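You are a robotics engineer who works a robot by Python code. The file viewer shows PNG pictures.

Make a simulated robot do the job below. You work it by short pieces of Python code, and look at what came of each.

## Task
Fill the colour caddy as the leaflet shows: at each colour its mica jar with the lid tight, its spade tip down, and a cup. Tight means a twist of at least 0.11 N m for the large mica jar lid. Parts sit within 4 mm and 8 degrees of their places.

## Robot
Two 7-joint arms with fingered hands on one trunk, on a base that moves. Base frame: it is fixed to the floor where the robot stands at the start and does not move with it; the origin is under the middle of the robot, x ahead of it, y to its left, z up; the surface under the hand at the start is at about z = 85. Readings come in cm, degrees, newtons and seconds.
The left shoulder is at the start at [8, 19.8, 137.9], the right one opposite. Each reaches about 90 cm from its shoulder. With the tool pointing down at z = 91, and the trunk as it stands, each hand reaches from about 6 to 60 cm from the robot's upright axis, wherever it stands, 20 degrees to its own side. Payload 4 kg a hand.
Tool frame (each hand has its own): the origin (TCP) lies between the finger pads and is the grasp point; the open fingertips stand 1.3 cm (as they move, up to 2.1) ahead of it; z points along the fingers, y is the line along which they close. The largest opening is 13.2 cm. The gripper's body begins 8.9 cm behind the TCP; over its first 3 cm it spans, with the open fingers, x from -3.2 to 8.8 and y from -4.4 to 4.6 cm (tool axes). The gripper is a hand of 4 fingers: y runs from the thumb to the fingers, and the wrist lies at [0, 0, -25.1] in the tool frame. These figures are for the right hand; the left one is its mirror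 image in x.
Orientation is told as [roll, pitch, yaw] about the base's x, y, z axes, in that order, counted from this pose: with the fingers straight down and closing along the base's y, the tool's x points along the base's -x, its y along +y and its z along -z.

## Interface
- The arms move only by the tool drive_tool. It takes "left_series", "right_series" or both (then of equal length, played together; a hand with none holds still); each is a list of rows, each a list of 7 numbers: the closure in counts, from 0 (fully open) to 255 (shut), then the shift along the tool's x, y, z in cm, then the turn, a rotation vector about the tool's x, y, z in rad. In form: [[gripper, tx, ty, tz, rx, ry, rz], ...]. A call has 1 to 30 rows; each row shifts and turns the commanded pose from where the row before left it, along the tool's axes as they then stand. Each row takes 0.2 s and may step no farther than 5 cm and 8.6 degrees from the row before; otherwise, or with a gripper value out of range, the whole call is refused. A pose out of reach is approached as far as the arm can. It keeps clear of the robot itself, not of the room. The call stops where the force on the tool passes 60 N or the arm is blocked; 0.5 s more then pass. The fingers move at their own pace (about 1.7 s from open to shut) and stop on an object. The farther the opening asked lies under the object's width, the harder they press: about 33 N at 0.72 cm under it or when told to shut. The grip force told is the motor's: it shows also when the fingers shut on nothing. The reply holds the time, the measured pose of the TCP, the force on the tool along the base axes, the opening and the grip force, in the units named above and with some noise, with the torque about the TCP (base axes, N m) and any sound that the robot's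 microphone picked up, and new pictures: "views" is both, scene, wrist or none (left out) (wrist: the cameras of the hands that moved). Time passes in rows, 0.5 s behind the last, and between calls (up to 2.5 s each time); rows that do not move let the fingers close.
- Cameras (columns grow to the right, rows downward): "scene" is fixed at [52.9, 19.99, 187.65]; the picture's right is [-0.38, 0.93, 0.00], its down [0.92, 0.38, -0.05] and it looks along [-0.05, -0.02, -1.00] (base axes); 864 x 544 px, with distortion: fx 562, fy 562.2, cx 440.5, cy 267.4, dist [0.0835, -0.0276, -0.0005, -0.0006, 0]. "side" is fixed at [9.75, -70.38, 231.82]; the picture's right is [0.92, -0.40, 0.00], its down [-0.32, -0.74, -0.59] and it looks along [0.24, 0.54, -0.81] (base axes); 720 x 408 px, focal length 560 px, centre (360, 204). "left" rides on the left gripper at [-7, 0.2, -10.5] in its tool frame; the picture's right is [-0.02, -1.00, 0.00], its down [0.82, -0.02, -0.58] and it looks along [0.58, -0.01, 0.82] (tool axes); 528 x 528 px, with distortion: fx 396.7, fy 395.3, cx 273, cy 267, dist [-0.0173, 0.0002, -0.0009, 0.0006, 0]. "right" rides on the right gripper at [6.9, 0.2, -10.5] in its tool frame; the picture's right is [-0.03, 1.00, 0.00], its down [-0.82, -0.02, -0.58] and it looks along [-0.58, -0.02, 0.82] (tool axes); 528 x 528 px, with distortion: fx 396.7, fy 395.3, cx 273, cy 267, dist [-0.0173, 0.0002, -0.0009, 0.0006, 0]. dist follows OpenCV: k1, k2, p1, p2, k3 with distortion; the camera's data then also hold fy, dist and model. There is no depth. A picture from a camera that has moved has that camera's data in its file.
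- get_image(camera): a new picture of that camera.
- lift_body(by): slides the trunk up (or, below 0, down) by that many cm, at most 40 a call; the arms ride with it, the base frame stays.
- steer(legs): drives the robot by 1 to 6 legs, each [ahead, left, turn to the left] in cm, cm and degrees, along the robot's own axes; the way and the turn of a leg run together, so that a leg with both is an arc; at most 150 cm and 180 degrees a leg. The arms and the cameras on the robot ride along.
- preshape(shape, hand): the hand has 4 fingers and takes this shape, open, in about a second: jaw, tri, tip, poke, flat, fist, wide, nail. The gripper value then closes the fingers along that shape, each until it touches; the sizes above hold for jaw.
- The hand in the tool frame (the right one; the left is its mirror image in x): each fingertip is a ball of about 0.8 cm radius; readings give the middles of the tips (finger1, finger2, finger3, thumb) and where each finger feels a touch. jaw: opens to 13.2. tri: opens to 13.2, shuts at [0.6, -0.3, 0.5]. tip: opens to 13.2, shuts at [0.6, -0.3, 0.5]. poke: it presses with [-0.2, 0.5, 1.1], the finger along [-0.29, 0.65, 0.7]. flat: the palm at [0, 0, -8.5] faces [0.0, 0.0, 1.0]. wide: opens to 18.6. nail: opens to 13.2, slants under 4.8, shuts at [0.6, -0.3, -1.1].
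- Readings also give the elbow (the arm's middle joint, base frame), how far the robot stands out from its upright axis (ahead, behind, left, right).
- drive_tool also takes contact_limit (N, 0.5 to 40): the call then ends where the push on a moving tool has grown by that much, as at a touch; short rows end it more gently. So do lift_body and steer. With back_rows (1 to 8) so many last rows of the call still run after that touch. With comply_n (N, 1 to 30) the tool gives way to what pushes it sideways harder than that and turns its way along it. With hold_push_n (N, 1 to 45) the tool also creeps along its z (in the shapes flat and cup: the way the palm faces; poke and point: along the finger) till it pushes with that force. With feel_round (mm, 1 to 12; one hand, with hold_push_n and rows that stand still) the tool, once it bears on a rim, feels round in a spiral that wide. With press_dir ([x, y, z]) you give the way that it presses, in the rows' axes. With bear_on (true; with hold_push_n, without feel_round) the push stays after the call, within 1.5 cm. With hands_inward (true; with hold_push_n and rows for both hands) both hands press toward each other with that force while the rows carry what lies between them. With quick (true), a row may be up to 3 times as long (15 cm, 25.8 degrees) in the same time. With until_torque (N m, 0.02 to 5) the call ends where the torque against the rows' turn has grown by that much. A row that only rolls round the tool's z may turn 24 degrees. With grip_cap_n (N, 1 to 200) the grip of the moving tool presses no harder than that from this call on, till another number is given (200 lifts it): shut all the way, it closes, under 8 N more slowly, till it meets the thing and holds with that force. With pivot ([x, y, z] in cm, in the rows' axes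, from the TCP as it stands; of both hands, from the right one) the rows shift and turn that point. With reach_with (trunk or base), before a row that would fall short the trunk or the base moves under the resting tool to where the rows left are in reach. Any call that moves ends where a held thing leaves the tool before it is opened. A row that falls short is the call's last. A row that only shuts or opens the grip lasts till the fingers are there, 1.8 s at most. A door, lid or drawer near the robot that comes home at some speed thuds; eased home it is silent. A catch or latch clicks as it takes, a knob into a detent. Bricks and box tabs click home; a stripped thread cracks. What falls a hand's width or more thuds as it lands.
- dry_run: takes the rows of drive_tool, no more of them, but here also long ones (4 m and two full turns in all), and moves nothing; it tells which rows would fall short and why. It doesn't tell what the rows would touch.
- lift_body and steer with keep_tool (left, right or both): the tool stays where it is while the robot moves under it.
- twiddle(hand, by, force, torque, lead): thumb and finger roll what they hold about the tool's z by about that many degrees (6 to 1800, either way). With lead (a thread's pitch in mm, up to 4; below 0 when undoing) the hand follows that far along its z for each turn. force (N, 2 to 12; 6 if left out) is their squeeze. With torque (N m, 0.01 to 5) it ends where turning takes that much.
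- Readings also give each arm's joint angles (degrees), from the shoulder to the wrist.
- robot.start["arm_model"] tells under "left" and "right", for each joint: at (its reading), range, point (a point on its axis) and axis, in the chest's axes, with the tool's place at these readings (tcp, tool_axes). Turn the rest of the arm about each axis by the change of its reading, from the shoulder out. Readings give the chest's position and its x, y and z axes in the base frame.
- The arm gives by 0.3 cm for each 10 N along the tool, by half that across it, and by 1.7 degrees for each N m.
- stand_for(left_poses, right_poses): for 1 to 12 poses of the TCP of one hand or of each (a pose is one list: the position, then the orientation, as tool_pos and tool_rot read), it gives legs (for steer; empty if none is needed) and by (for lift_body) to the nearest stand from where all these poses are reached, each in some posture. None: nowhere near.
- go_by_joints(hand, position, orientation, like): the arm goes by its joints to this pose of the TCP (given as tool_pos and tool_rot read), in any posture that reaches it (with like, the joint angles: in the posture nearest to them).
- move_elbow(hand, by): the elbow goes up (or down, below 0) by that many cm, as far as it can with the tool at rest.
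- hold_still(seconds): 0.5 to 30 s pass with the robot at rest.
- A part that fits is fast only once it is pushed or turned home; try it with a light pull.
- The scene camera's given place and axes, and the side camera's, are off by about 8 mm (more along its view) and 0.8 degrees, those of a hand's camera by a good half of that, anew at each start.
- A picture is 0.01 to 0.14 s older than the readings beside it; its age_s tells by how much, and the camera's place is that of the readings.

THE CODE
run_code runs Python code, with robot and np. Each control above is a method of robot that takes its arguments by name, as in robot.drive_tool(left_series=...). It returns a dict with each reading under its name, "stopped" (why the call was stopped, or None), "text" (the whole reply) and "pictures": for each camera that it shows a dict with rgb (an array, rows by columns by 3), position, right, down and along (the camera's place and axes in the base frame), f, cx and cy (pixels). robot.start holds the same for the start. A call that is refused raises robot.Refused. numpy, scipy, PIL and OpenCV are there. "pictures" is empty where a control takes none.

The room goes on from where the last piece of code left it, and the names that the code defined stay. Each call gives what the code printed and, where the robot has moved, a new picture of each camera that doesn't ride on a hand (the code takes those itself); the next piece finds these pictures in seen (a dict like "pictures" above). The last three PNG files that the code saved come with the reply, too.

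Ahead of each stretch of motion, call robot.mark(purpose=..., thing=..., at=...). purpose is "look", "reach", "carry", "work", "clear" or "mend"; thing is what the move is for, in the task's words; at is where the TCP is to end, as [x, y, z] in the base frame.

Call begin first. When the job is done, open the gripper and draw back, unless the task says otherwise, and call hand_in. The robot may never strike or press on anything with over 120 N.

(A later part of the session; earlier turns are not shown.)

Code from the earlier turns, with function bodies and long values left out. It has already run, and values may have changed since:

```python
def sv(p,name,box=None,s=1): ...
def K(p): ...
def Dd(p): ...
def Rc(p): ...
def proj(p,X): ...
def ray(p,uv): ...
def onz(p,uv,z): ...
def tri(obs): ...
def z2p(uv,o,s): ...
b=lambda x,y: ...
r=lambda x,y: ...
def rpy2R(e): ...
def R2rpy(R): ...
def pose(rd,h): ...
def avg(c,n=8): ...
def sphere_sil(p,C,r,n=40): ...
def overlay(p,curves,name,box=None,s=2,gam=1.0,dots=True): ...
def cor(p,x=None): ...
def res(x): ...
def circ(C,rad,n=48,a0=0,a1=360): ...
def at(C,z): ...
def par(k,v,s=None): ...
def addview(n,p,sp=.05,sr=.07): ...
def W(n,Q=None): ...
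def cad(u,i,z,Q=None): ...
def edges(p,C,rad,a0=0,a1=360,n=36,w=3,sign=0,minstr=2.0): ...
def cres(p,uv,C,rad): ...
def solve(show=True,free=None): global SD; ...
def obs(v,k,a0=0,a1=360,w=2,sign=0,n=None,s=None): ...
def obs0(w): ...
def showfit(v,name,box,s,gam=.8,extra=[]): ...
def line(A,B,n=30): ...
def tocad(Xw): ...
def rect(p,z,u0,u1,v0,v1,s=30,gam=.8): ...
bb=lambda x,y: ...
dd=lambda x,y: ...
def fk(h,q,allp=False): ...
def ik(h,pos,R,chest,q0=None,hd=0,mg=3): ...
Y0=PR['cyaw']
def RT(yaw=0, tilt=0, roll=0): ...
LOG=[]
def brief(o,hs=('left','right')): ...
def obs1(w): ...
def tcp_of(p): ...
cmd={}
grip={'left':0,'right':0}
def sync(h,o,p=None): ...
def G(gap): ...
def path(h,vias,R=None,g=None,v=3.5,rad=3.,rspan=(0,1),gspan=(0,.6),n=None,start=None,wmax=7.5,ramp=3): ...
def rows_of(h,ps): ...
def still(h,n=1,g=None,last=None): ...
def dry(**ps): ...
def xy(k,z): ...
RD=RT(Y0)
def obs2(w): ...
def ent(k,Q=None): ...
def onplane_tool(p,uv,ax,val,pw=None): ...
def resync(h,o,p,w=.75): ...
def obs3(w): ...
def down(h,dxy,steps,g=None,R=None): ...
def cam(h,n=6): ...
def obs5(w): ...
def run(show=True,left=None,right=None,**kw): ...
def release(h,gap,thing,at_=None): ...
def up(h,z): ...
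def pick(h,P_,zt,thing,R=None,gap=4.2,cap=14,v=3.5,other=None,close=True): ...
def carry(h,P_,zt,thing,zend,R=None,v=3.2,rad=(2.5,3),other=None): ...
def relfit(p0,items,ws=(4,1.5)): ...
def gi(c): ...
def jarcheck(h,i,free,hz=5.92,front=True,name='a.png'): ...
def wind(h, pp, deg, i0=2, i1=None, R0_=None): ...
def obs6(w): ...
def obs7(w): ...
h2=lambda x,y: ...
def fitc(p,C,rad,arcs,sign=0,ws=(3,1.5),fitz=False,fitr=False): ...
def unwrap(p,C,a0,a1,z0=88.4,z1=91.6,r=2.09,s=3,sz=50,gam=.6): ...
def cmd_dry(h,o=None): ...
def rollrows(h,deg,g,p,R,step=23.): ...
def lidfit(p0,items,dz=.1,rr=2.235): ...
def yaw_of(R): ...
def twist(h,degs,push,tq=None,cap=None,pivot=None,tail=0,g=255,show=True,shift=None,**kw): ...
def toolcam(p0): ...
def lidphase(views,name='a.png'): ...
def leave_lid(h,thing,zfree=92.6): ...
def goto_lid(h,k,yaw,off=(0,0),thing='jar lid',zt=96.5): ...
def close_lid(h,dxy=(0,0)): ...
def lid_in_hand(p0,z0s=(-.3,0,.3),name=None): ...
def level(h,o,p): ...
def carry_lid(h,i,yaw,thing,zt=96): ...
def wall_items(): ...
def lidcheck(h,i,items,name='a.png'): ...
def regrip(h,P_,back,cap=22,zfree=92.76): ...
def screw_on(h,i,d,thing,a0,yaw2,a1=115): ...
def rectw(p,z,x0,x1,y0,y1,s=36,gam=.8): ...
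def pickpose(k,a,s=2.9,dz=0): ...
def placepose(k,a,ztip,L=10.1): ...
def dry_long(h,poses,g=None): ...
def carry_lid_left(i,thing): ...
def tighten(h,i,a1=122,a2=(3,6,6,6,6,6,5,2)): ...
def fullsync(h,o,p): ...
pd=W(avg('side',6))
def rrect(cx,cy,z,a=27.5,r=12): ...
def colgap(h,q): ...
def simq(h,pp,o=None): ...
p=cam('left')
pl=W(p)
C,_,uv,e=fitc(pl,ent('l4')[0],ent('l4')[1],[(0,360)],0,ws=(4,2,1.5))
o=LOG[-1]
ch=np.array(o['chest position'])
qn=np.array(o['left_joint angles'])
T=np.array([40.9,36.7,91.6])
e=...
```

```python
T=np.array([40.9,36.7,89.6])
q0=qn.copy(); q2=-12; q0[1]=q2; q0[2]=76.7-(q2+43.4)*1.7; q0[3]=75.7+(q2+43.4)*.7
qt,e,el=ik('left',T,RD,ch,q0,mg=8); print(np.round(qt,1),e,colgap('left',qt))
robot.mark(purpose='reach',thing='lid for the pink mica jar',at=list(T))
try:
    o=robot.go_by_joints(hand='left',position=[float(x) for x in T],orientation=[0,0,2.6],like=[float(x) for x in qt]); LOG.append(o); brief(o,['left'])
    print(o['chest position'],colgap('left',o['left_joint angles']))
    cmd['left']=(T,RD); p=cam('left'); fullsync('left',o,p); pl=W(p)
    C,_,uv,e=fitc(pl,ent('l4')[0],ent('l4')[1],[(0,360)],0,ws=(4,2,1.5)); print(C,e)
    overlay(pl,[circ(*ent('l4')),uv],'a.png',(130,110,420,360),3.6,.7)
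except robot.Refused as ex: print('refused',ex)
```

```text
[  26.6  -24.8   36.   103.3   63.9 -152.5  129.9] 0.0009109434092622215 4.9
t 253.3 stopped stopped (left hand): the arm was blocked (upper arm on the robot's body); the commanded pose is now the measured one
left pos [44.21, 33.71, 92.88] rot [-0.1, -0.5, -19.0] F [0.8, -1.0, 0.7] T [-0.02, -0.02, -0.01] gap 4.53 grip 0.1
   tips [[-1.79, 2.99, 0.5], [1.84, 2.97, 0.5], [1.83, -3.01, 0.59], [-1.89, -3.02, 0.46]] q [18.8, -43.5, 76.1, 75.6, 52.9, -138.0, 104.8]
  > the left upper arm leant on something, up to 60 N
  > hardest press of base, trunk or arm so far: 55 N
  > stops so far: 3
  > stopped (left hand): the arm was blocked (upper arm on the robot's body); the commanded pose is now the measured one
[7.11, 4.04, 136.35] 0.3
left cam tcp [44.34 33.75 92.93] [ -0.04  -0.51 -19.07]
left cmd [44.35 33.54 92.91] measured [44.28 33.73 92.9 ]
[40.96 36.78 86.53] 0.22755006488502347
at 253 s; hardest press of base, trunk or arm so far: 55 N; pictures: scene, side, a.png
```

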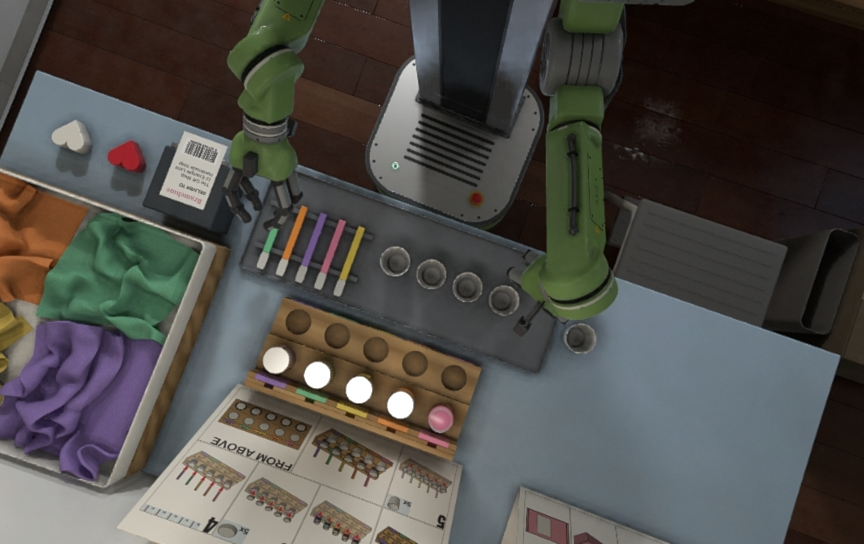

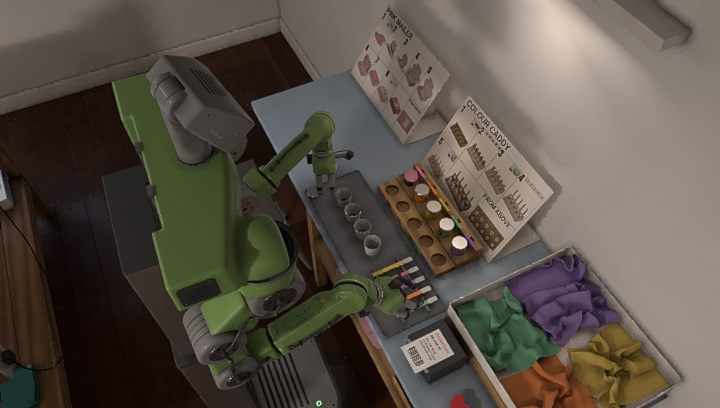

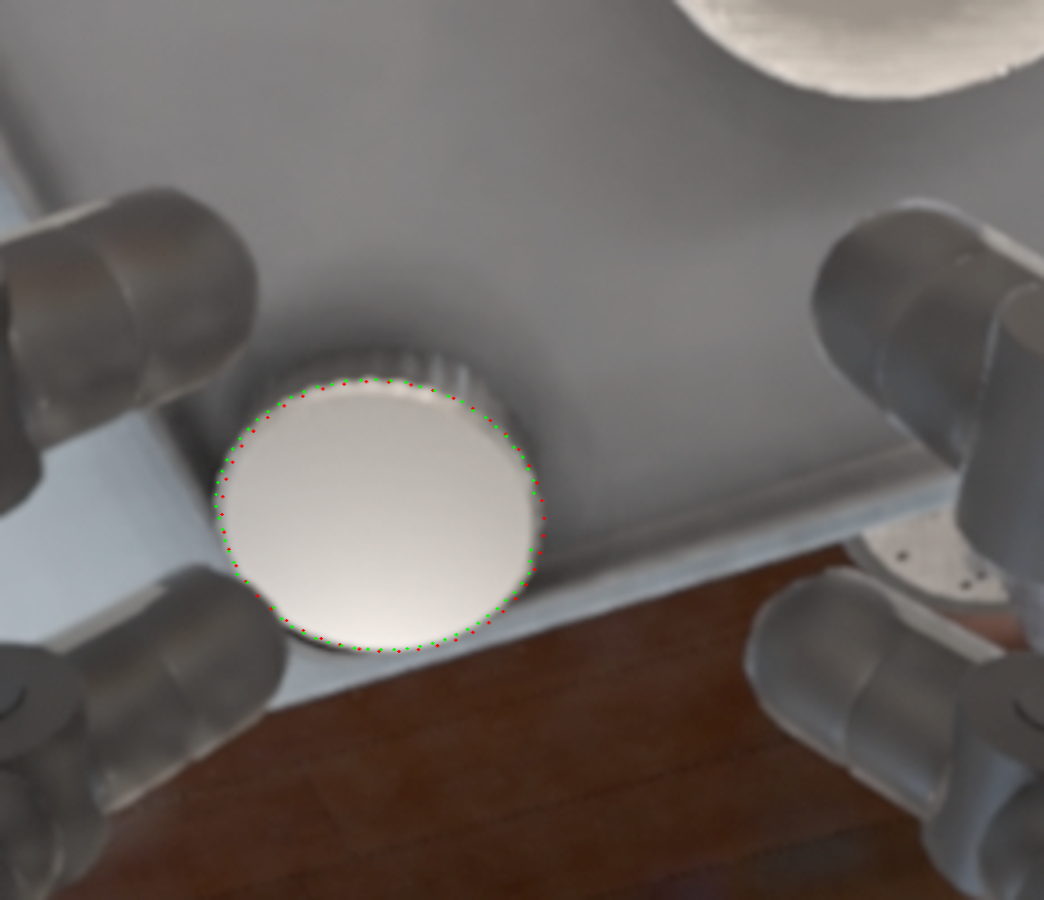

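```python
o=LOG[-1]; ch=np.array(o['chest position']); q=np.array(o['left_joint angles'])
for s in np.linspace(0,1,7):
    q,e,el=ik('left',cmd['left'][0],cmd['left'][1],ch+[-9.5*s,0,0],q); print(np.round(q),colgap('left',q))
oo={'left_joint angles':q,'chest position':ch+[-9.5,0,0]}
pp=path('left',[[41.5,36.2,91.5],[40.9,36.7,89.5],[40.9,36.7,87.6]],RD,v=1.5); _=simq('left',pp,oo)
print('bench foot',onz(pd,np.array([[70,400],[25,200]]),0),onz(pd,np.array([[70,400],[25,200]]),60))
robot.mark(purpose='mend',thing='lid for the pink mica jar',at=list(cmd['left'][0]))
o=robot.steer(legs=[[-9.5,0,0]],keep_tool='left'); LOG.append(o); brief(o); print(o['chest position'],o['robot x, y, heading'],colgap('left',o['left_joint angles']))
for h in ('left','right'): fullsync(h,o,cam(h))
```

```text
[  19.  -43.   76.   75.   53. -138.  105.] 0.4
[  18.  -39.   76.   72.   53. -138.  106.] 1.2
[  17.  -36.   75.   68.   53. -137.  106.] 2.1
[  16.  -32.   74.   65.   52. -137.  107.] 3.0
[  16.  -28.   73.   62.   52. -137.  107.] 4.0
[  15.  -24.   72.   59.   51. -136.  107.] 5.0
[  14.  -19.   70.   56.   51. -135.  107.] 6.1
left end q [  20.  -24.   65.   59.   44. -125.  116.] max err 0.0 min column gap 4.9 q range [  15.  -25.   65.   56.   44. -135.  108.] [  20.  -20.   70.   59.   51. -125.  116.]
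bench foot [[-68.95  40.38   0.  ]
 [-77.48 154.2    0.  ]] [[-48.52  11.66  60.  ]
 [-54.84  95.95  60.  ]]
t 256.0 stopped None
left pos [44.3, 33.62, 92.8] rot [-0.1, -0.4, -19.0] F [-0.5, 0.5, 0.1] T [-0.02, 0.01, 0.0] gap 4.53 grip 0.1
   tips [[-1.79, 2.99, 0.5], [1.84, 2.97, 0.5], [1.83, -3.01, 0.59], [-1.89, -3.02, 0.46]] q [14.3, -20.5, 71.8, 55.2, 50.4, -134.6, 106.8]
right pos [41.0, -13.17, 95.19] rot [-0.1, -45.3, 2.8] F [0.2, -0.3, -0.6] T [-0.04, 0.02, -0.02] gap 2.02 grip 0.0
   tips [[1.8, 1.78, 0.6], [-1.78, 1.82, 0.57], [-1.78, -1.76, 0.5], [1.87, -1.77, 0.46]] q [-5.4, -50.9, 39.3, 116.4, 158.5, 69.9, 73.7]
  > hardest press of base, trunk or arm so far: 55 N
  > stops so far: 3
[-2.2, 3.99, 136.25] [-2.64, 4.13, 0.1] 5.8
left cam tcp [44.25 33.55 92.85] [ -0.05  -0.39 -18.89]
left cmd [44.33 33.54 92.89] measured [44.28 33.58 92.83]
right cam tcp [ 41.02 -13.17  95.19] [ -0.15 -45.36   2.94]
right cmd [ 40.92 -13.18  95.27] measured [ 41.01 -13.17  95.19]
at 256 s; hardest press of base, trunk or arm so far: 55 N; pictures: scene, side
```

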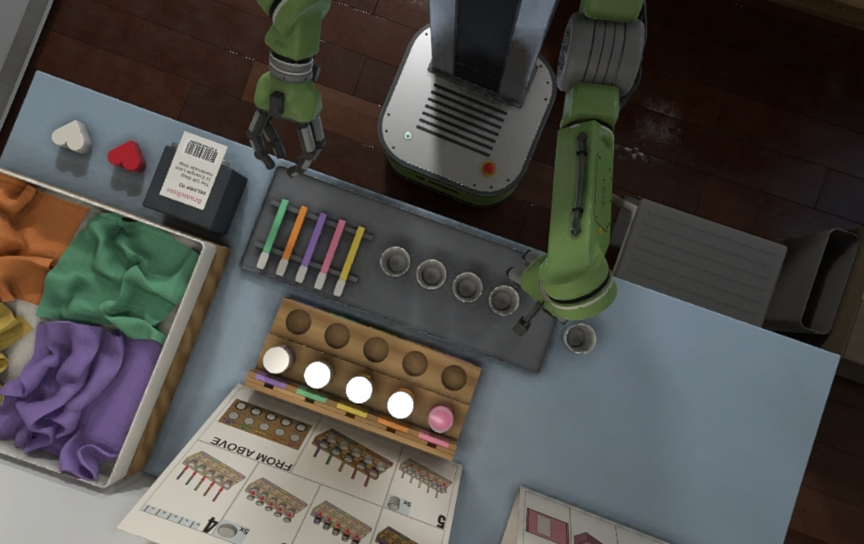

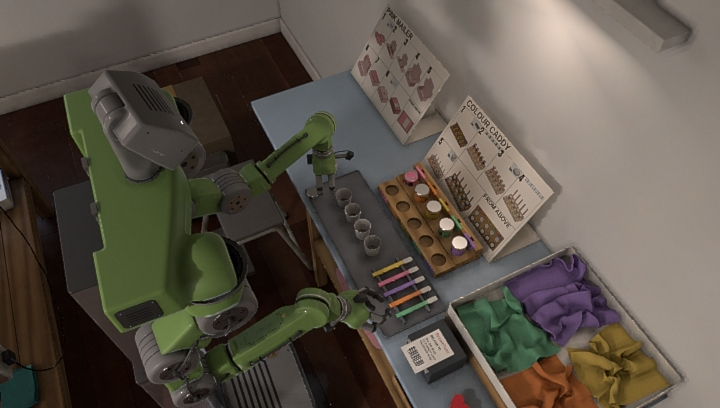

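```python
T=np.array([40.93,36.72,88.2]); h='left'
pp=path(h,[[41.3,36.4,91.3],T],RD,G(4.4),v=1.8,rad=2,rspan=(0,.75),ramp=3); _=simq(h,pp)
txt=robot.dry_run(left_series=rows_of(h,pp))['text']; print(txt)
robot.mark(purpose='reach',thing='lid for the pink mica jar',at=[40.93,36.72,87.65])
o=run(left=pp); print(colgap('left',o['left_joint angles']))
p=cam('left'); pl=W(p)
C,_,uv,e=fitc(pl,ent('l4')[0],ent('l4')[1],[(0,360)],0,ws=(4,2,1.5)); print(C,e)
overlay(pl,[circ(*ent('l4')),uv],'a.png',(110,90,440,380),3.2,.7)
```

```text
left end q [  20.  -25.   68.   58.   44. -125.  116.] max err 0.01 min column gap 4.7 q range [  15.  -26.   68.   55.   44. -134.  108.] [  20.  -21.   73.   58.   50. -125.  118.]
every row is in reach
left fingertips at the last pose, as now bent (base frame): [[42.6, 39.8, 87.7], [39.0, 39.6, 87.7], [39.2, 33.6, 87.7], [42.9, 33.8, 87.7]]
left rows 7 err [ 0.   -0.07  0.06] [-0.   -0.    0.01]
t 258.2 stopped None
left pos [40.93, 36.65, 88.26] rot [0.0, 0.0, 2.6] F [0.4, -0.4, -0.1] T [-0.02, 0.01, 0.02] gap 4.53 grip 0.1
   tips [[-1.79, 2.99, 0.5], [1.84, 2.97, 0.5], [1.83, -3.01, 0.59], [-1.89, -3.02, 0.46]] q [19.9, -25.6, 69.1, 56.7, 43.7, -124.8, 116.2]
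  > left joints allow a turn about the tool's z of: [310.0, -60.0]
  > hardest press of base, trunk or arm so far: 55 N
  > stops so far: 3
4.7
left cam tcp [40.99 36.73 88.13] [ 0.05 -0.    2.41]
[41.04 36.68 86.53] 0.28303110005700777
at 258 s; hardest press of base, trunk or arm so far: 55 N; pictures: scene, side, a.png
```

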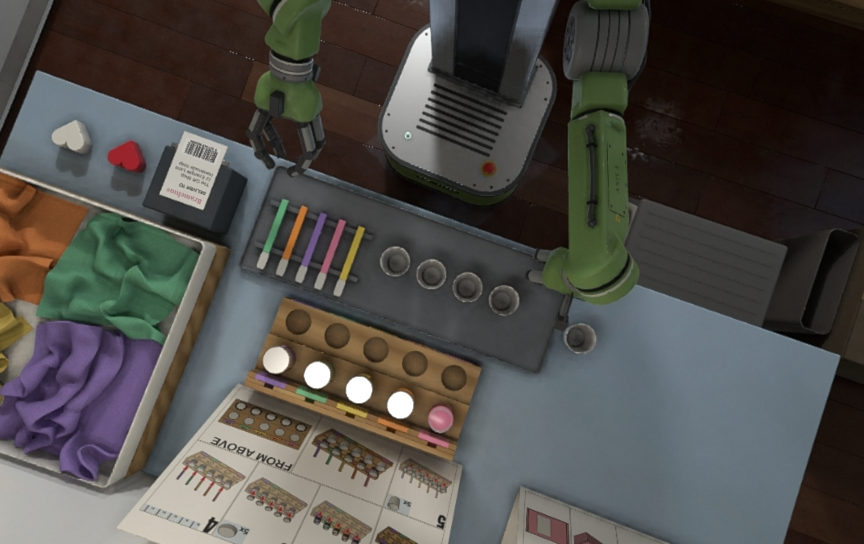

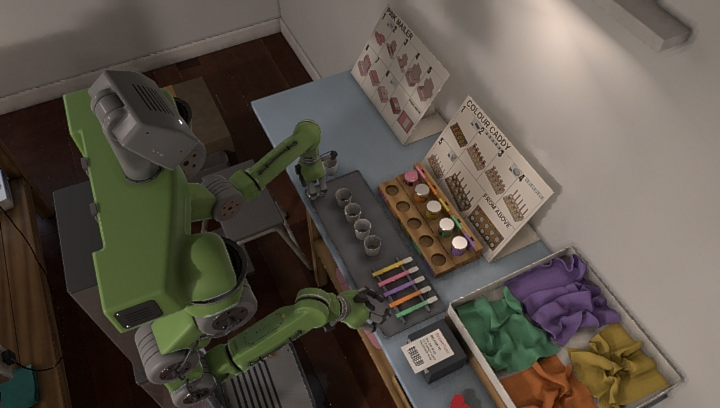

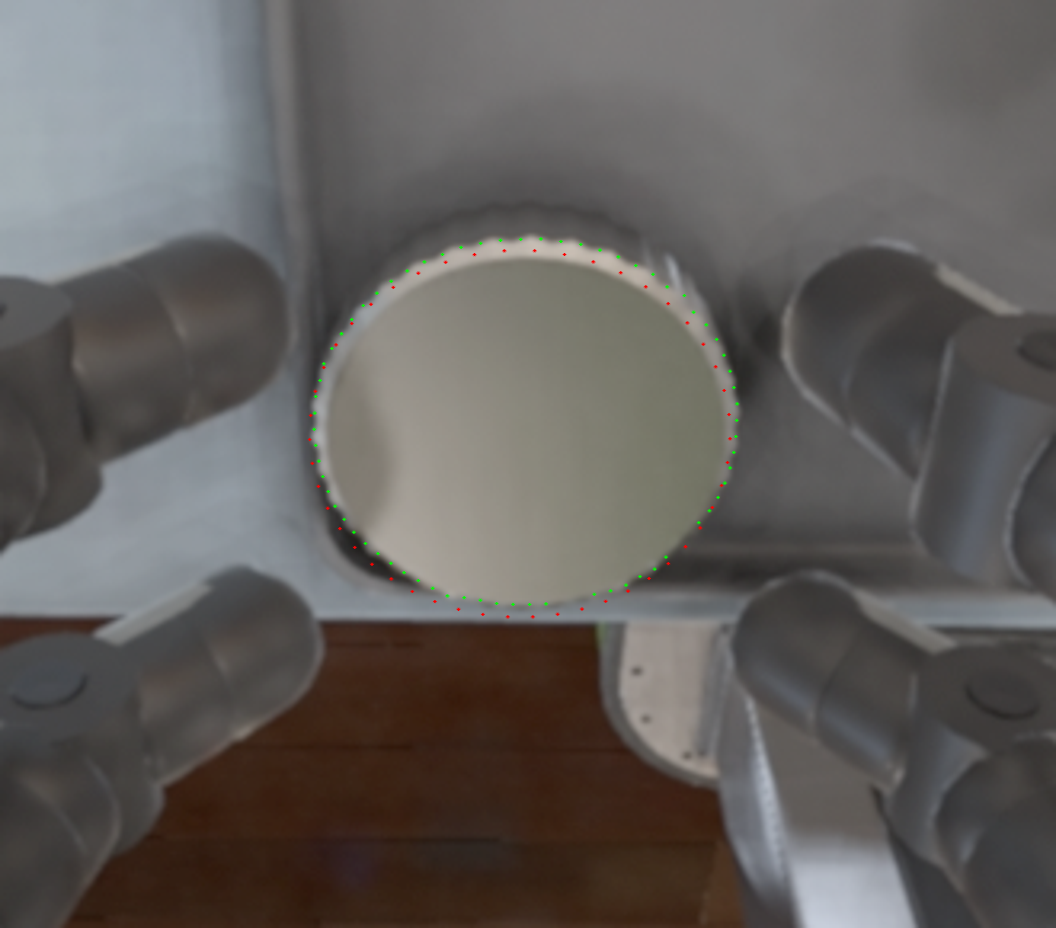

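```python
h='left'; g=grip[h]; p0_=cmd[h][0]
pts=[p0_+[0,0,-.3],p0_+[0,-.05,-.5],p0_+[0,-.2,-.6]]
for s in (.1,.25,.4,.55,.7,.85,.95,1): pts.append(pts[2]+np.array([1.15,-2.8,0])*s)
robot.mark(purpose='work',thing='lid for the pink mica jar',at=list(pts[-1]))
o=run(left=[(g,p,RD) for p in pts],contact_limit=3)
p=cam('left'); pl=W(p); t=tcp_of(p)[0]
C,_,uv,e=fitc(pl,[t[0],t[1]+.7,86.53],ent('l4')[1],[(0,360)],0,ws=(8,4,2,1.5)); print(C,e,C-t)
overlay(pl,[circ(C,2.22),uv],'a.png',(110,90,440,380),3.2,.7)
```

```text
left rows 11 err [-0.03 -0.04  0.1 ] [0.   0.   0.01]
t 260.9 stopped None
left pos [42.05, 33.68, 87.7] rot [0.0, 0.0, 2.6] F [0.7, 0.1, 0.2] T [-0.01, 0.02, 0.02] gap 4.54 grip 0.0
   tips [[-1.79, 2.99, 0.5], [1.84, 2.97, 0.5], [1.83, -3.01, 0.59], [-1.89, -3.02, 0.46]] q [15.0, -25.1, 69.0, 55.3, 42.7, -123.1, 120.0]
  > left joints allow a turn about the tool's z of: [310.0, -60.0]
  > hardest press of base, trunk or arm so far: 55 N
  > stops so far: 3
left cam tcp [41.99 33.72 87.68] [ 0.07 -0.03  2.49]
[41.85 34.46 86.53] 0.34020977381075246 [-0.14  0.74 -1.15]
at 261 s; hardest press of base, trunk or arm so far: 55 N; pictures: scene, side, a.png
```

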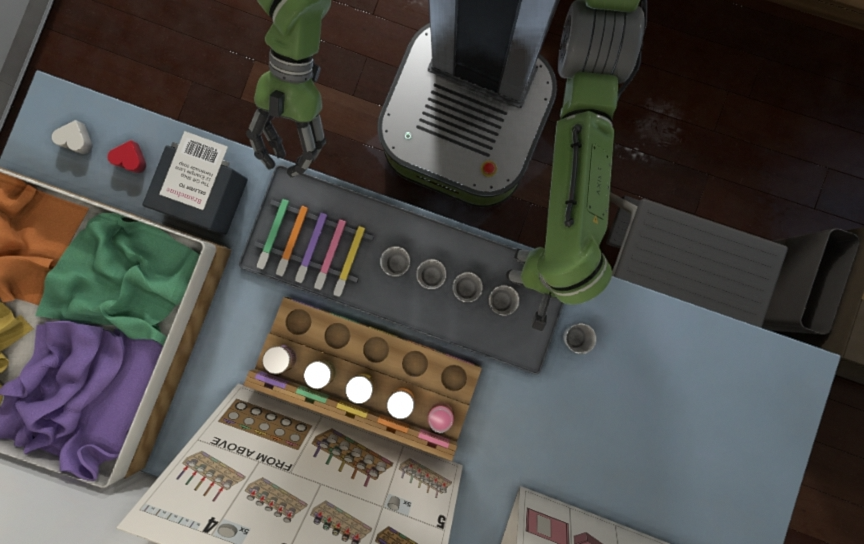

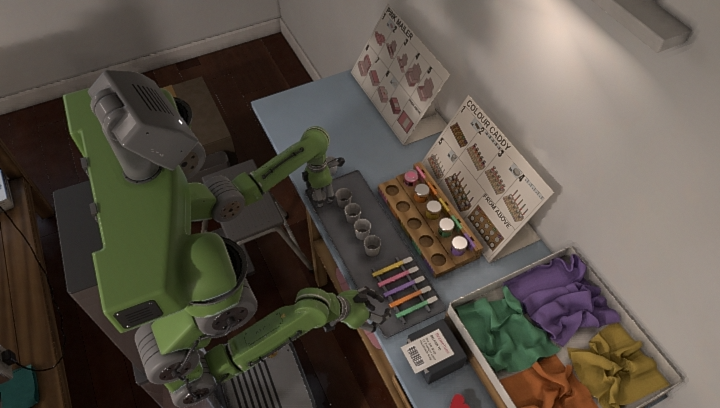

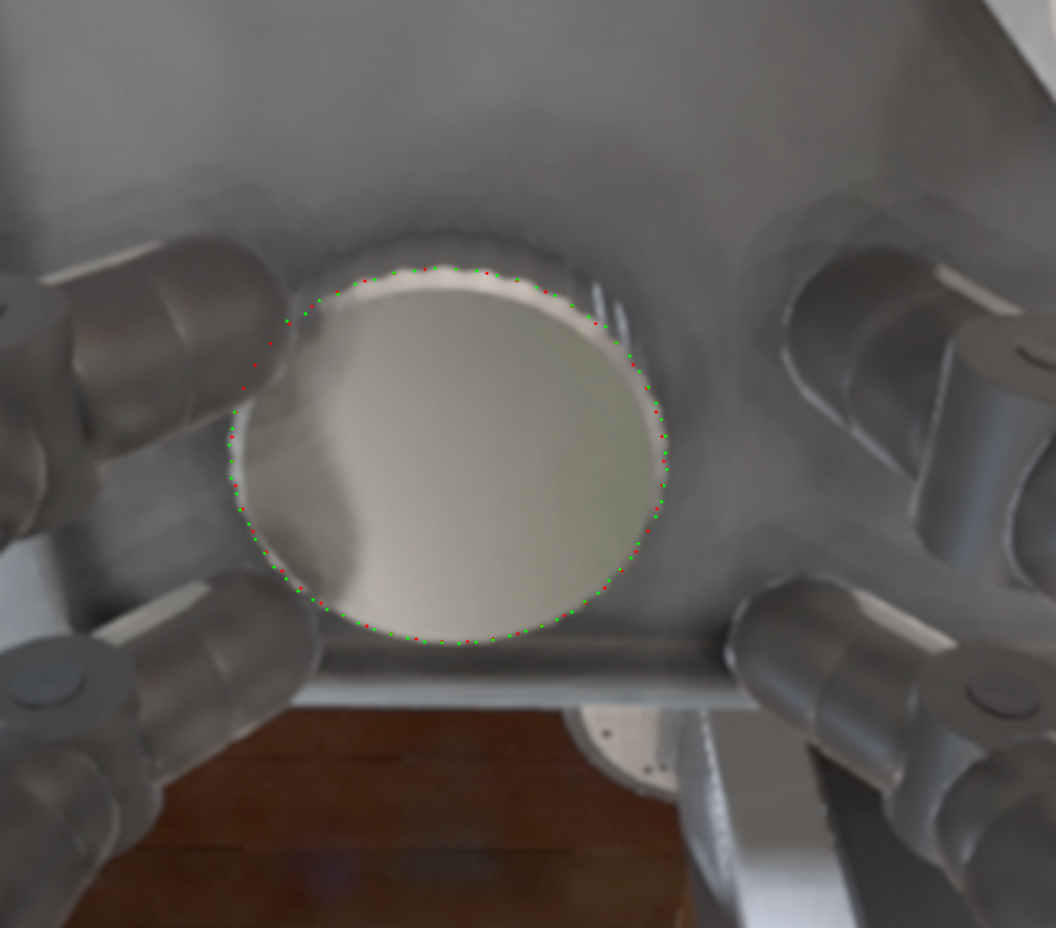

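```python
h='left'
robot.mark(purpose='reach',thing='lid for the pink mica jar',at=[41.9,34.45,86.8])
o=run(left=down(h,[-.12,.72],[0.02,.2,.2,.15,.12,.1,.1,.1]),contact_limit=2.5)
print(cmd[h][0])
o=close_lid(h)
p=cam(h); C,uv=lid_in_hand(p,name='a.png')
```

```text
left rows 8 err [-0.1  -0.04 -0.  ] [ 0.02  0.03 -0.08]
t 263.2 stopped stopped in row 8 (left hand): the force on the tool changed by as much as was asked; the commanded pose now lies on the row's line, as far along as the tool got
left pos [41.83, 34.39, 86.84] rot [0.0, 0.0, 2.6] F [0.3, -0.1, 1.4] T [0.0, -0.03, 0.01] gap 4.55 grip 0.0
   tips [[-1.79, 2.99, 0.5], [1.84, 2.97, 0.5], [1.83, -3.01, 0.59], [-1.89, -3.02, 0.46]] q [16.1, -24.6, 67.7, 55.1, 41.8, -121.5, 118.1]
  > left_touch: [[-1.86, 2.96, 1.4], -, [1.81, -2.89, 1.38], -]
  > left joints allow a turn about the tool's z of: [300.0, -60.0]
  > hardest press of base, trunk or arm so far: 55 N
  > stops so far: 3
  > stopped in row 8 (left hand): the force on the tool changed by as much as was asked; the commanded pose now lies on the row's line, as far along as the tool got
[41.96 34.44 86.94]
left rows 2 err [-0.15 -0.07 -0.08] [0.   0.   0.01]
t 264.6 stopped None
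left pos [41.81, 34.37, 86.88] rot [0.0, 0.0, 2.6] F [-0.3, -0.7, 0.4] T [0.01, 0.0, 0.02] gap 2.83 grip 10.9
   tips [[-1.79, 2.0, 0.49], [1.82, 1.98, 0.44], [1.82, -2.15, 0.41], [-1.89, -2.1, 0.51]] q [16.1, -24.7, 67.8, 55.2, 41.8, -121.6, 118.2]
  > left_touch: [[-1.65, 1.58, 0.46], [1.44, 1.48, 0.36], [1.48, -1.66, 0.56], [-1.57, -1.58, 0.37]]
  > left joints allow a turn about the tool's z of: [300.0, -60.0]
  > hardest press of base, trunk or arm so far: 55 N
  > stops so far: 3
left cam tcp [41.86 34.4  87.07] [0.06 0.06 2.42]
lid edge from TCP (base axes) [ 0.03 -0.14 -0.29] 0.13
at 265 s; hardest press of base, trunk or arm so far: 55 N; pictures: scene, side, a.png
```

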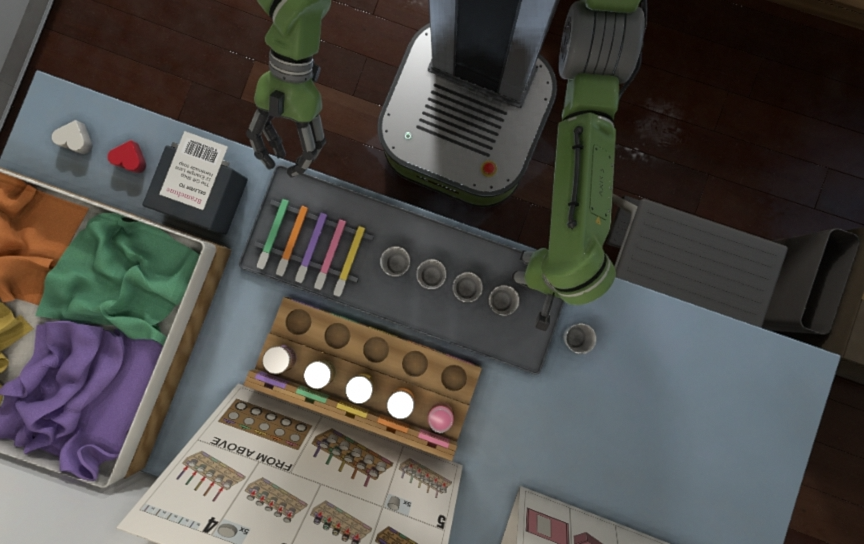

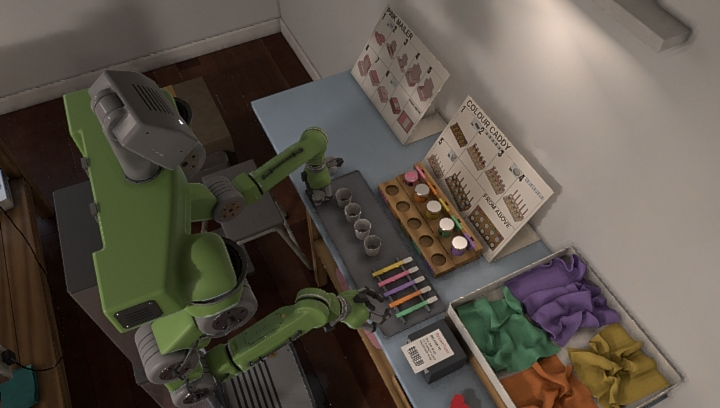

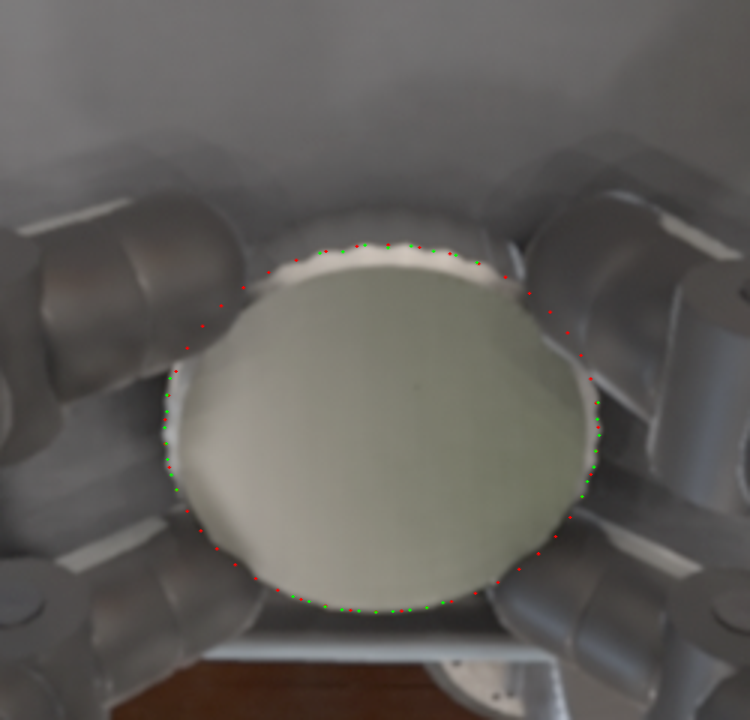

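```python
h='left'; thing='lid for the pink mica jar'
Tj=cad(0,4,96); R_=RT(Y0+12)
pp=path(h,[up(h,93.2),Tj+[-16,1,0],Tj+[-10.6,0,0]],R_,v=3.2,rad=[1.5,3],rspan=(.3,1),ramp=4); _=simq(h,pp)
txt=robot.dry_run(left_series=rows_of(h,pp))['text']; print(txt)
robot.mark(purpose='carry',thing=thing,at=list(cad(0,4,93.0)))
if 'every row' in txt:
    o=run(left=pp)
    if not o['stopped'] and 'out of reach' not in o['text']:
        o=robot.steer(legs=[[10.3,0,0]]); LOG.append(o); brief(o); print(o['robot x, y, heading'],o['chest position'])
        for hh in ('left','right'): fullsync(hh,o,cam(hh))
```

```text
left end q [   3.   24.   52.   23.   42. -122.  144.] max err 0.01 min column gap 4.3 q range [   3.  -27.   52.   23.   42. -133.  119.] [  16.   24.   78.   55.   49. -122.  144.]
every row is in reach
left fingertips at the last pose, as now bent (base frame): [[61.2, 28.8, 95.4], [57.8, 27.9, 95.5], [58.8, 24.0, 95.4], [62.4, 24.9, 95.4]]
left rows 12 err [-0.11 -0.12 -0.06] [ 0.    0.   -0.19]
t 267.5 stopped None
left pos [59.98, 26.38, 95.94] rot [0.0, 0.0, 14.4] F [0.0, 0.2, -0.3] T [-0.01, 0.01, -0.01] gap 2.74 grip 11.9
   tips [[-1.79, 2.0, 0.49], [1.76, 1.94, 0.36], [1.77, -2.02, 0.5], [-2.03, -1.94, 0.41]] q [2.6, 22.6, 54.3, 19.9, 40.4, -119.4, 142.3]
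  > left_touch: [[-1.5, 1.6, 0.52], [1.53, 1.53, 0.36], [1.4, -1.79, 0.47], [-1.75, -1.49, 0.4]]
  > left joints allow a turn about the tool's z of: [330.0, -30.0]
  > hardest press of base, trunk or arm so far: 55 N
  > stops so far: 3
t 269.4 stopped None
left pos [70.44, 26.52, 95.85] rot [0.0, 0.0, 14.4] F [-0.3, 0.6, 0.6] T [0.01, -0.02, 0.0] gap 2.74 grip 12.1
   tips [[-1.79, 2.0, 0.49], [1.89, 1.92, 0.46], [1.82, -1.93, 0.48], [-1.84, -1.96, 0.39]] q [2.6, 22.6, 54.3, 20.0, 40.4, -119.3, 142.2]
right pos [51.32, -13.13, 95.25] rot [-0.1, -45.4, 2.9] F [-0.2, -0.3, 0.6] T [0.0, -0.01, 0.02] gap 2.02 grip 0.0
   tips [[1.8, 1.78, 0.6], [-1.78, 1.82, 0.57], [-1.78, -1.76, 0.5], [1.87, -1.77, 0.46]] q [-5.4, -51.0, 38.6, 116.2, 158.9, 68.6, 74.2]
  > left_touch: [[-1.46, 1.57, 0.53], [1.66, 1.5, 0.32], [1.51, -1.56, 0.4], [-1.62, -1.61, 0.34]]
  > hardest press of base, trunk or arm so far: 55 N
  > stops so far: 3
[7.89, 4.16, -0.2] [8.15, 4.13, 136.86]
left cam tcp [70.35 26.32 95.93] [ 0.16 -0.02 14.38]
left cmd [70.4  26.42 95.93] measured [70.4  26.42 95.89]
right cam tcp [ 51.3  -13.15  95.23] [ -0.12 -45.29   2.94]
right cmd [ 51.22 -13.23  95.27] measured [ 51.31 -13.14  95.24]
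at 269 s; hardest press of base, trunk or arm so far: 55 N; pictures: scene, side
```

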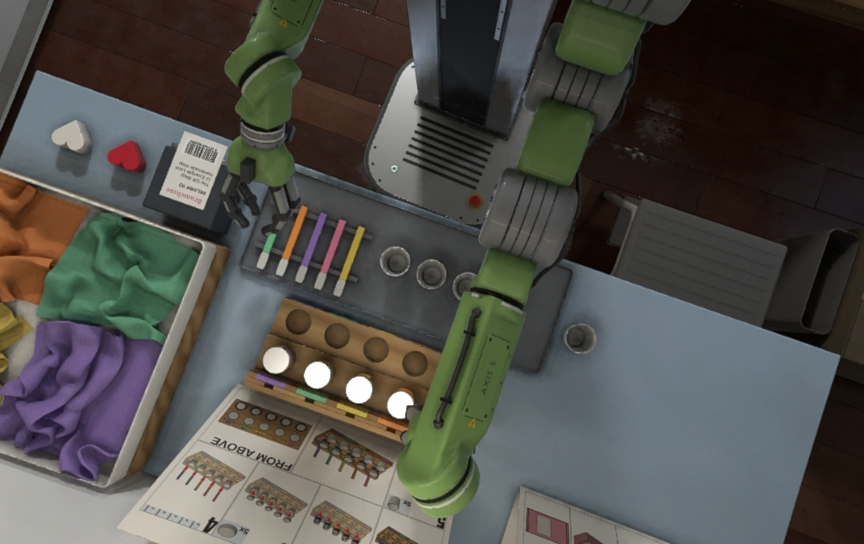

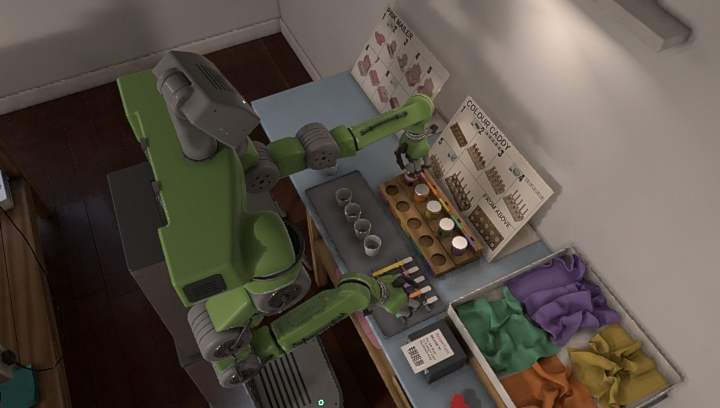

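```python
h='left'
pp=path(h,[cad(0,4,94.3)+[0,.1,0]],RT(Y0+12),v=.8,ramp=2)
o=run(left=pp)
d,dn,p0=lidcheck(h,4,[('b4',-40,60,1),('f4',150,210,1),('f3',120,200,1),('c2',110,250,-1),('c3',110,250,-1)])
```

```text
left rows 4 err [-0.12 -0.04 -0.02] [ 0.   -0.   -0.19]
t 270.7 stopped None
left pos [70.57, 26.56, 94.28] rot [0.0, 0.0, 14.4] F [1.0, -0.1, -0.7] T [0.01, -0.04, 0.01] gap 2.74 grip 12.1
   tips [[-1.79, 2.0, 0.49], [1.89, 1.92, 0.46], [1.82, -1.93, 0.48], [-1.84, -1.96, 0.39]] q [2.7, 24.0, 50.8, 20.0, 38.7, -116.1, 140.3]
  > left_touch: [[-1.49, 1.62, 0.45], [1.56, 1.51, 0.41], [1.52, -1.66, 0.4], [-1.58, -1.58, 0.37]]
  > left joints allow a turn about the tool's z of: [320.0, -30.0]
  > hardest press of base, trunk or arm so far: 55 N
  > stops so far: 3
left cam tcp [70.61 26.44 94.33] [ 0.02  0.01 14.34]
view shift [-0.2  -0.04  0.02  0.    0.01  0.04] med 0.15 n 46
lid edge from TCP (base axes) [ 0.01 -0.1  -0.3 ] 0.13
tcp [70.58 26.64 94.29] lid [70.59 26.54 93.99] neck [70.69 26.5  91.55] 9 lid to hole axis [ 0.1  -0.04] to neck [ 0.1  -0.04]
at 271 s; hardest press of base, trunk or arm so far: 55 N; pictures: scene, side, a.png
```

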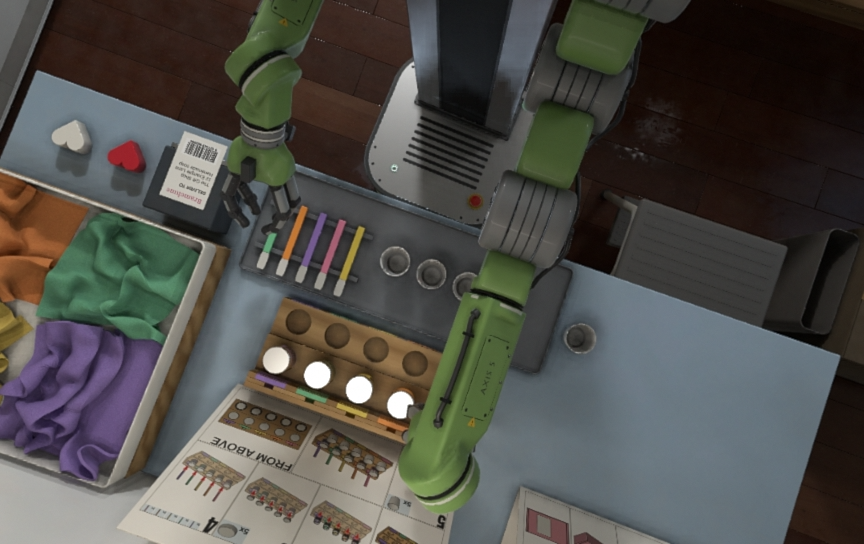

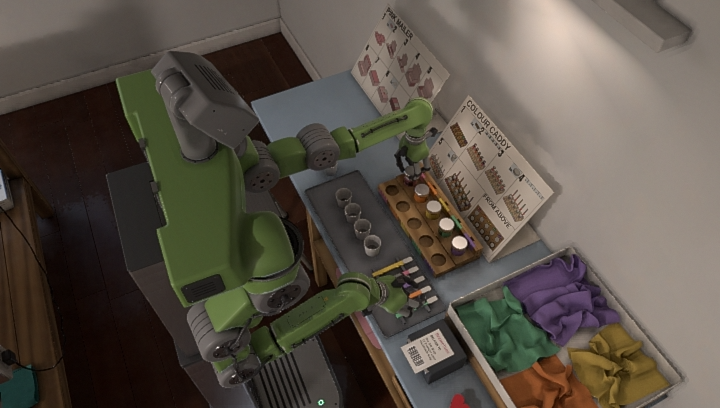

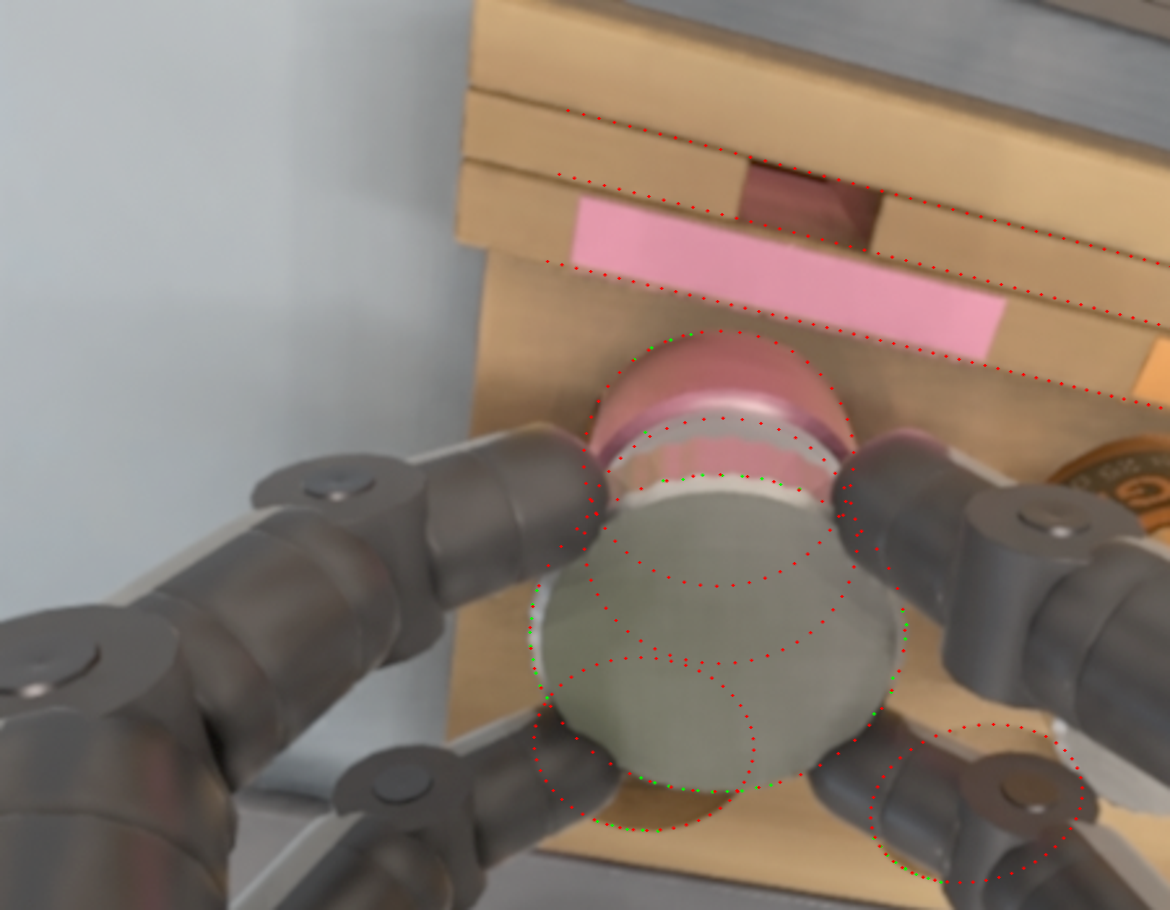

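```python
res4=screw_on('left',4,np.array([.1,-.04]),'lid for the pink mica jar',312,Y0-110,132)
```

```text
left rows 11 err [0.06 0.01 0.  ] [ 0.03 -0.01 -0.23]
t 272.1 stopped stopped in row 4 (left hand): the force on the tool changed by as much as was asked; the commanded pose now lies on the row's line, as far along as the tool got
left pos [70.86, 26.53, 93.8] rot [0.0, 0.0, 14.4] F [-0.5, 0.8, 0.0] T [-0.03, 0.0, 0.01] gap 2.74 grip 11.5
   tips [[-1.79, 2.0, 0.49], [1.77, 1.91, 0.43], [1.82, -1.93, 0.48], [-1.84, -1.96, 0.39]] q [2.7, 24.6, 49.6, 19.8, 38.1, -115.2, 139.8]
  > left_touch: [[-1.46, 1.57, 0.46], [1.61, 1.46, 0.43], [1.49, -1.59, 0.42], [-1.55, -1.63, 0.41]]
  > left joints allow a turn about the tool's z of: [320.0, -30.0]
  > hardest press of base, trunk or arm so far: 55 N
  > stops so far: 3
  > stopped in row 4 (left hand): the force on the tool changed by as much as was asked; the commanded pose now lies on the row's line, as far along as the tool got
t 278.6 stopped None
left pos [70.78, 26.64, 92.76] rot [-0.3, -0.2, 62.9] F [-3.1, -0.7, 10.7] T [-0.01, 0.03, 0.03] gap 2.73 grip 17.5
   tips [[-1.89, 1.87, 0.42], [1.78, 1.8, 0.46], [1.77, -1.97, 0.47], [-1.88, -1.77, 0.45]] q [2.8, 31.9, 20.3, 49.7, 45.1, -126.9, -164.9]
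  > left_touch: [[-1.55, 1.64, 0.39], [1.53, 1.43, 0.31], [1.55, -1.58, 0.37], [-1.58, -1.42, 0.32]]
  > left joints allow a turn about the tool's z of: [10.0, -350.0]
  > hardest press of base, trunk or arm so far: 55 N
  > stops so far: 3
   mean pose [70.76 26.62 92.85] [-0.27 -0.15 62.93] cmd [70.71 26.63 92.25]
left cam tcp [70.74 26.6  92.94] [-0.23 -0.11 62.96]
left rows 16 err [0.01 0.01 0.05] [-0.22 -0.04  0.11]
t 284.1 stopped None
left pos [70.7, 26.51, 92.97] rot [0.1, -0.2, -107.3] F [0.3, 0.3, -0.4] T [0.03, -0.01, -0.01] gap 2.45 grip 15.2
   tips [[-1.87, 1.66, 0.38], [1.82, 2.03, 0.49], [1.81, -2.12, 0.46], [-1.88, -1.56, 0.4]] q [2.7, 25.1, 44.6, 25.5, 39.3, -117.0, 19.1]
  > left_mean force: [0.07, -0.12, 0.2]
  > left_touch: [[-1.36, 1.41, 0.41], [1.62, 1.66, 0.51], [1.64, -1.66, 0.52], [-1.44, -1.42, 0.29]]
  > right_mean force: [-0.07, 0.1, -0.06]
  > left joints allow a turn about the tool's z of: [200.0, -160.0]
  > hardest press of base, trunk or arm so far: 55 N
  > stops so far: 3
t 287.2 stopped None
left pos [70.56, 26.6, 92.61] rot [-0.4, 0.1, 120.5] F [-4.0, 2.9, 10.5] T [-0.02, -0.01, 0.06] gap 2.44 grip 21.6
   tips [[-1.82, 1.56, 0.35], [1.79, 1.94, 0.38], [1.85, -2.11, 0.46], [-1.88, -1.56, 0.4]] q [2.8, 27.9, 31.4, 40.1, 42.5, -122.8, -109.9]
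  > left_touch: [[-1.38, 1.45, 0.38], [1.52, 1.64, 0.35], [1.57, -1.64, 0.36], [-1.61, -1.32, 0.37]]
  > left joints allow a turn about the tool's z of: [60.0, -290.0]
  > hardest press of base, trunk or arm so far: 55 N
  > stops so far: 3
   mean pose [70.59 26.65 92.58] [ -0.44   0.11 120.55] cmd [70.65 26.59 92.  ]
left cam tcp [70.63 26.7  92.55] [ -0.49   0.11 120.61]
t 290.1 stopped None
left pos [70.83, 26.57, 92.02] rot [-1.0, -0.2, 81.2] F [-3.5, 3.8, 30.6] T [-0.14, 0.08, 0.23] gap 2.62 grip 21.7
   tips [[-1.83, 1.51, 0.22], [1.79, 1.94, 0.38], [1.85, -2.11, 0.46], [-1.97, -1.25, 0.08]] q [2.9, 30.1, 26.0, 43.0, 42.0, -121.9, -149.9]
  > left_mean force: [-5.84, 4.23, 30.57]
  > left_touch: [[-1.49, 1.25, 0.32], [1.56, 1.74, 0.36], [1.62, -1.65, 0.33], [-1.58, -1.16, 0.09]]
  > right_mean force: [0.29, 0.2, -0.42]
  > left joints allow a turn about the tool's z of: [20.0, -330.0]
  > hardest press of base, trunk or arm so far: 55 N
  > stops so far: 3
   mean pose [70.84 26.65 92.06] [-0.94 -0.22 81.14] cmd [70.69 26.61 90.19]
left cam tcp [70.85 26.72 92.11] [-0.88 -0.23 81.09]
at 290 s; hardest press of base, trunk or arm so far: 55 N; pictures: scene, side, b.png, a.png
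```

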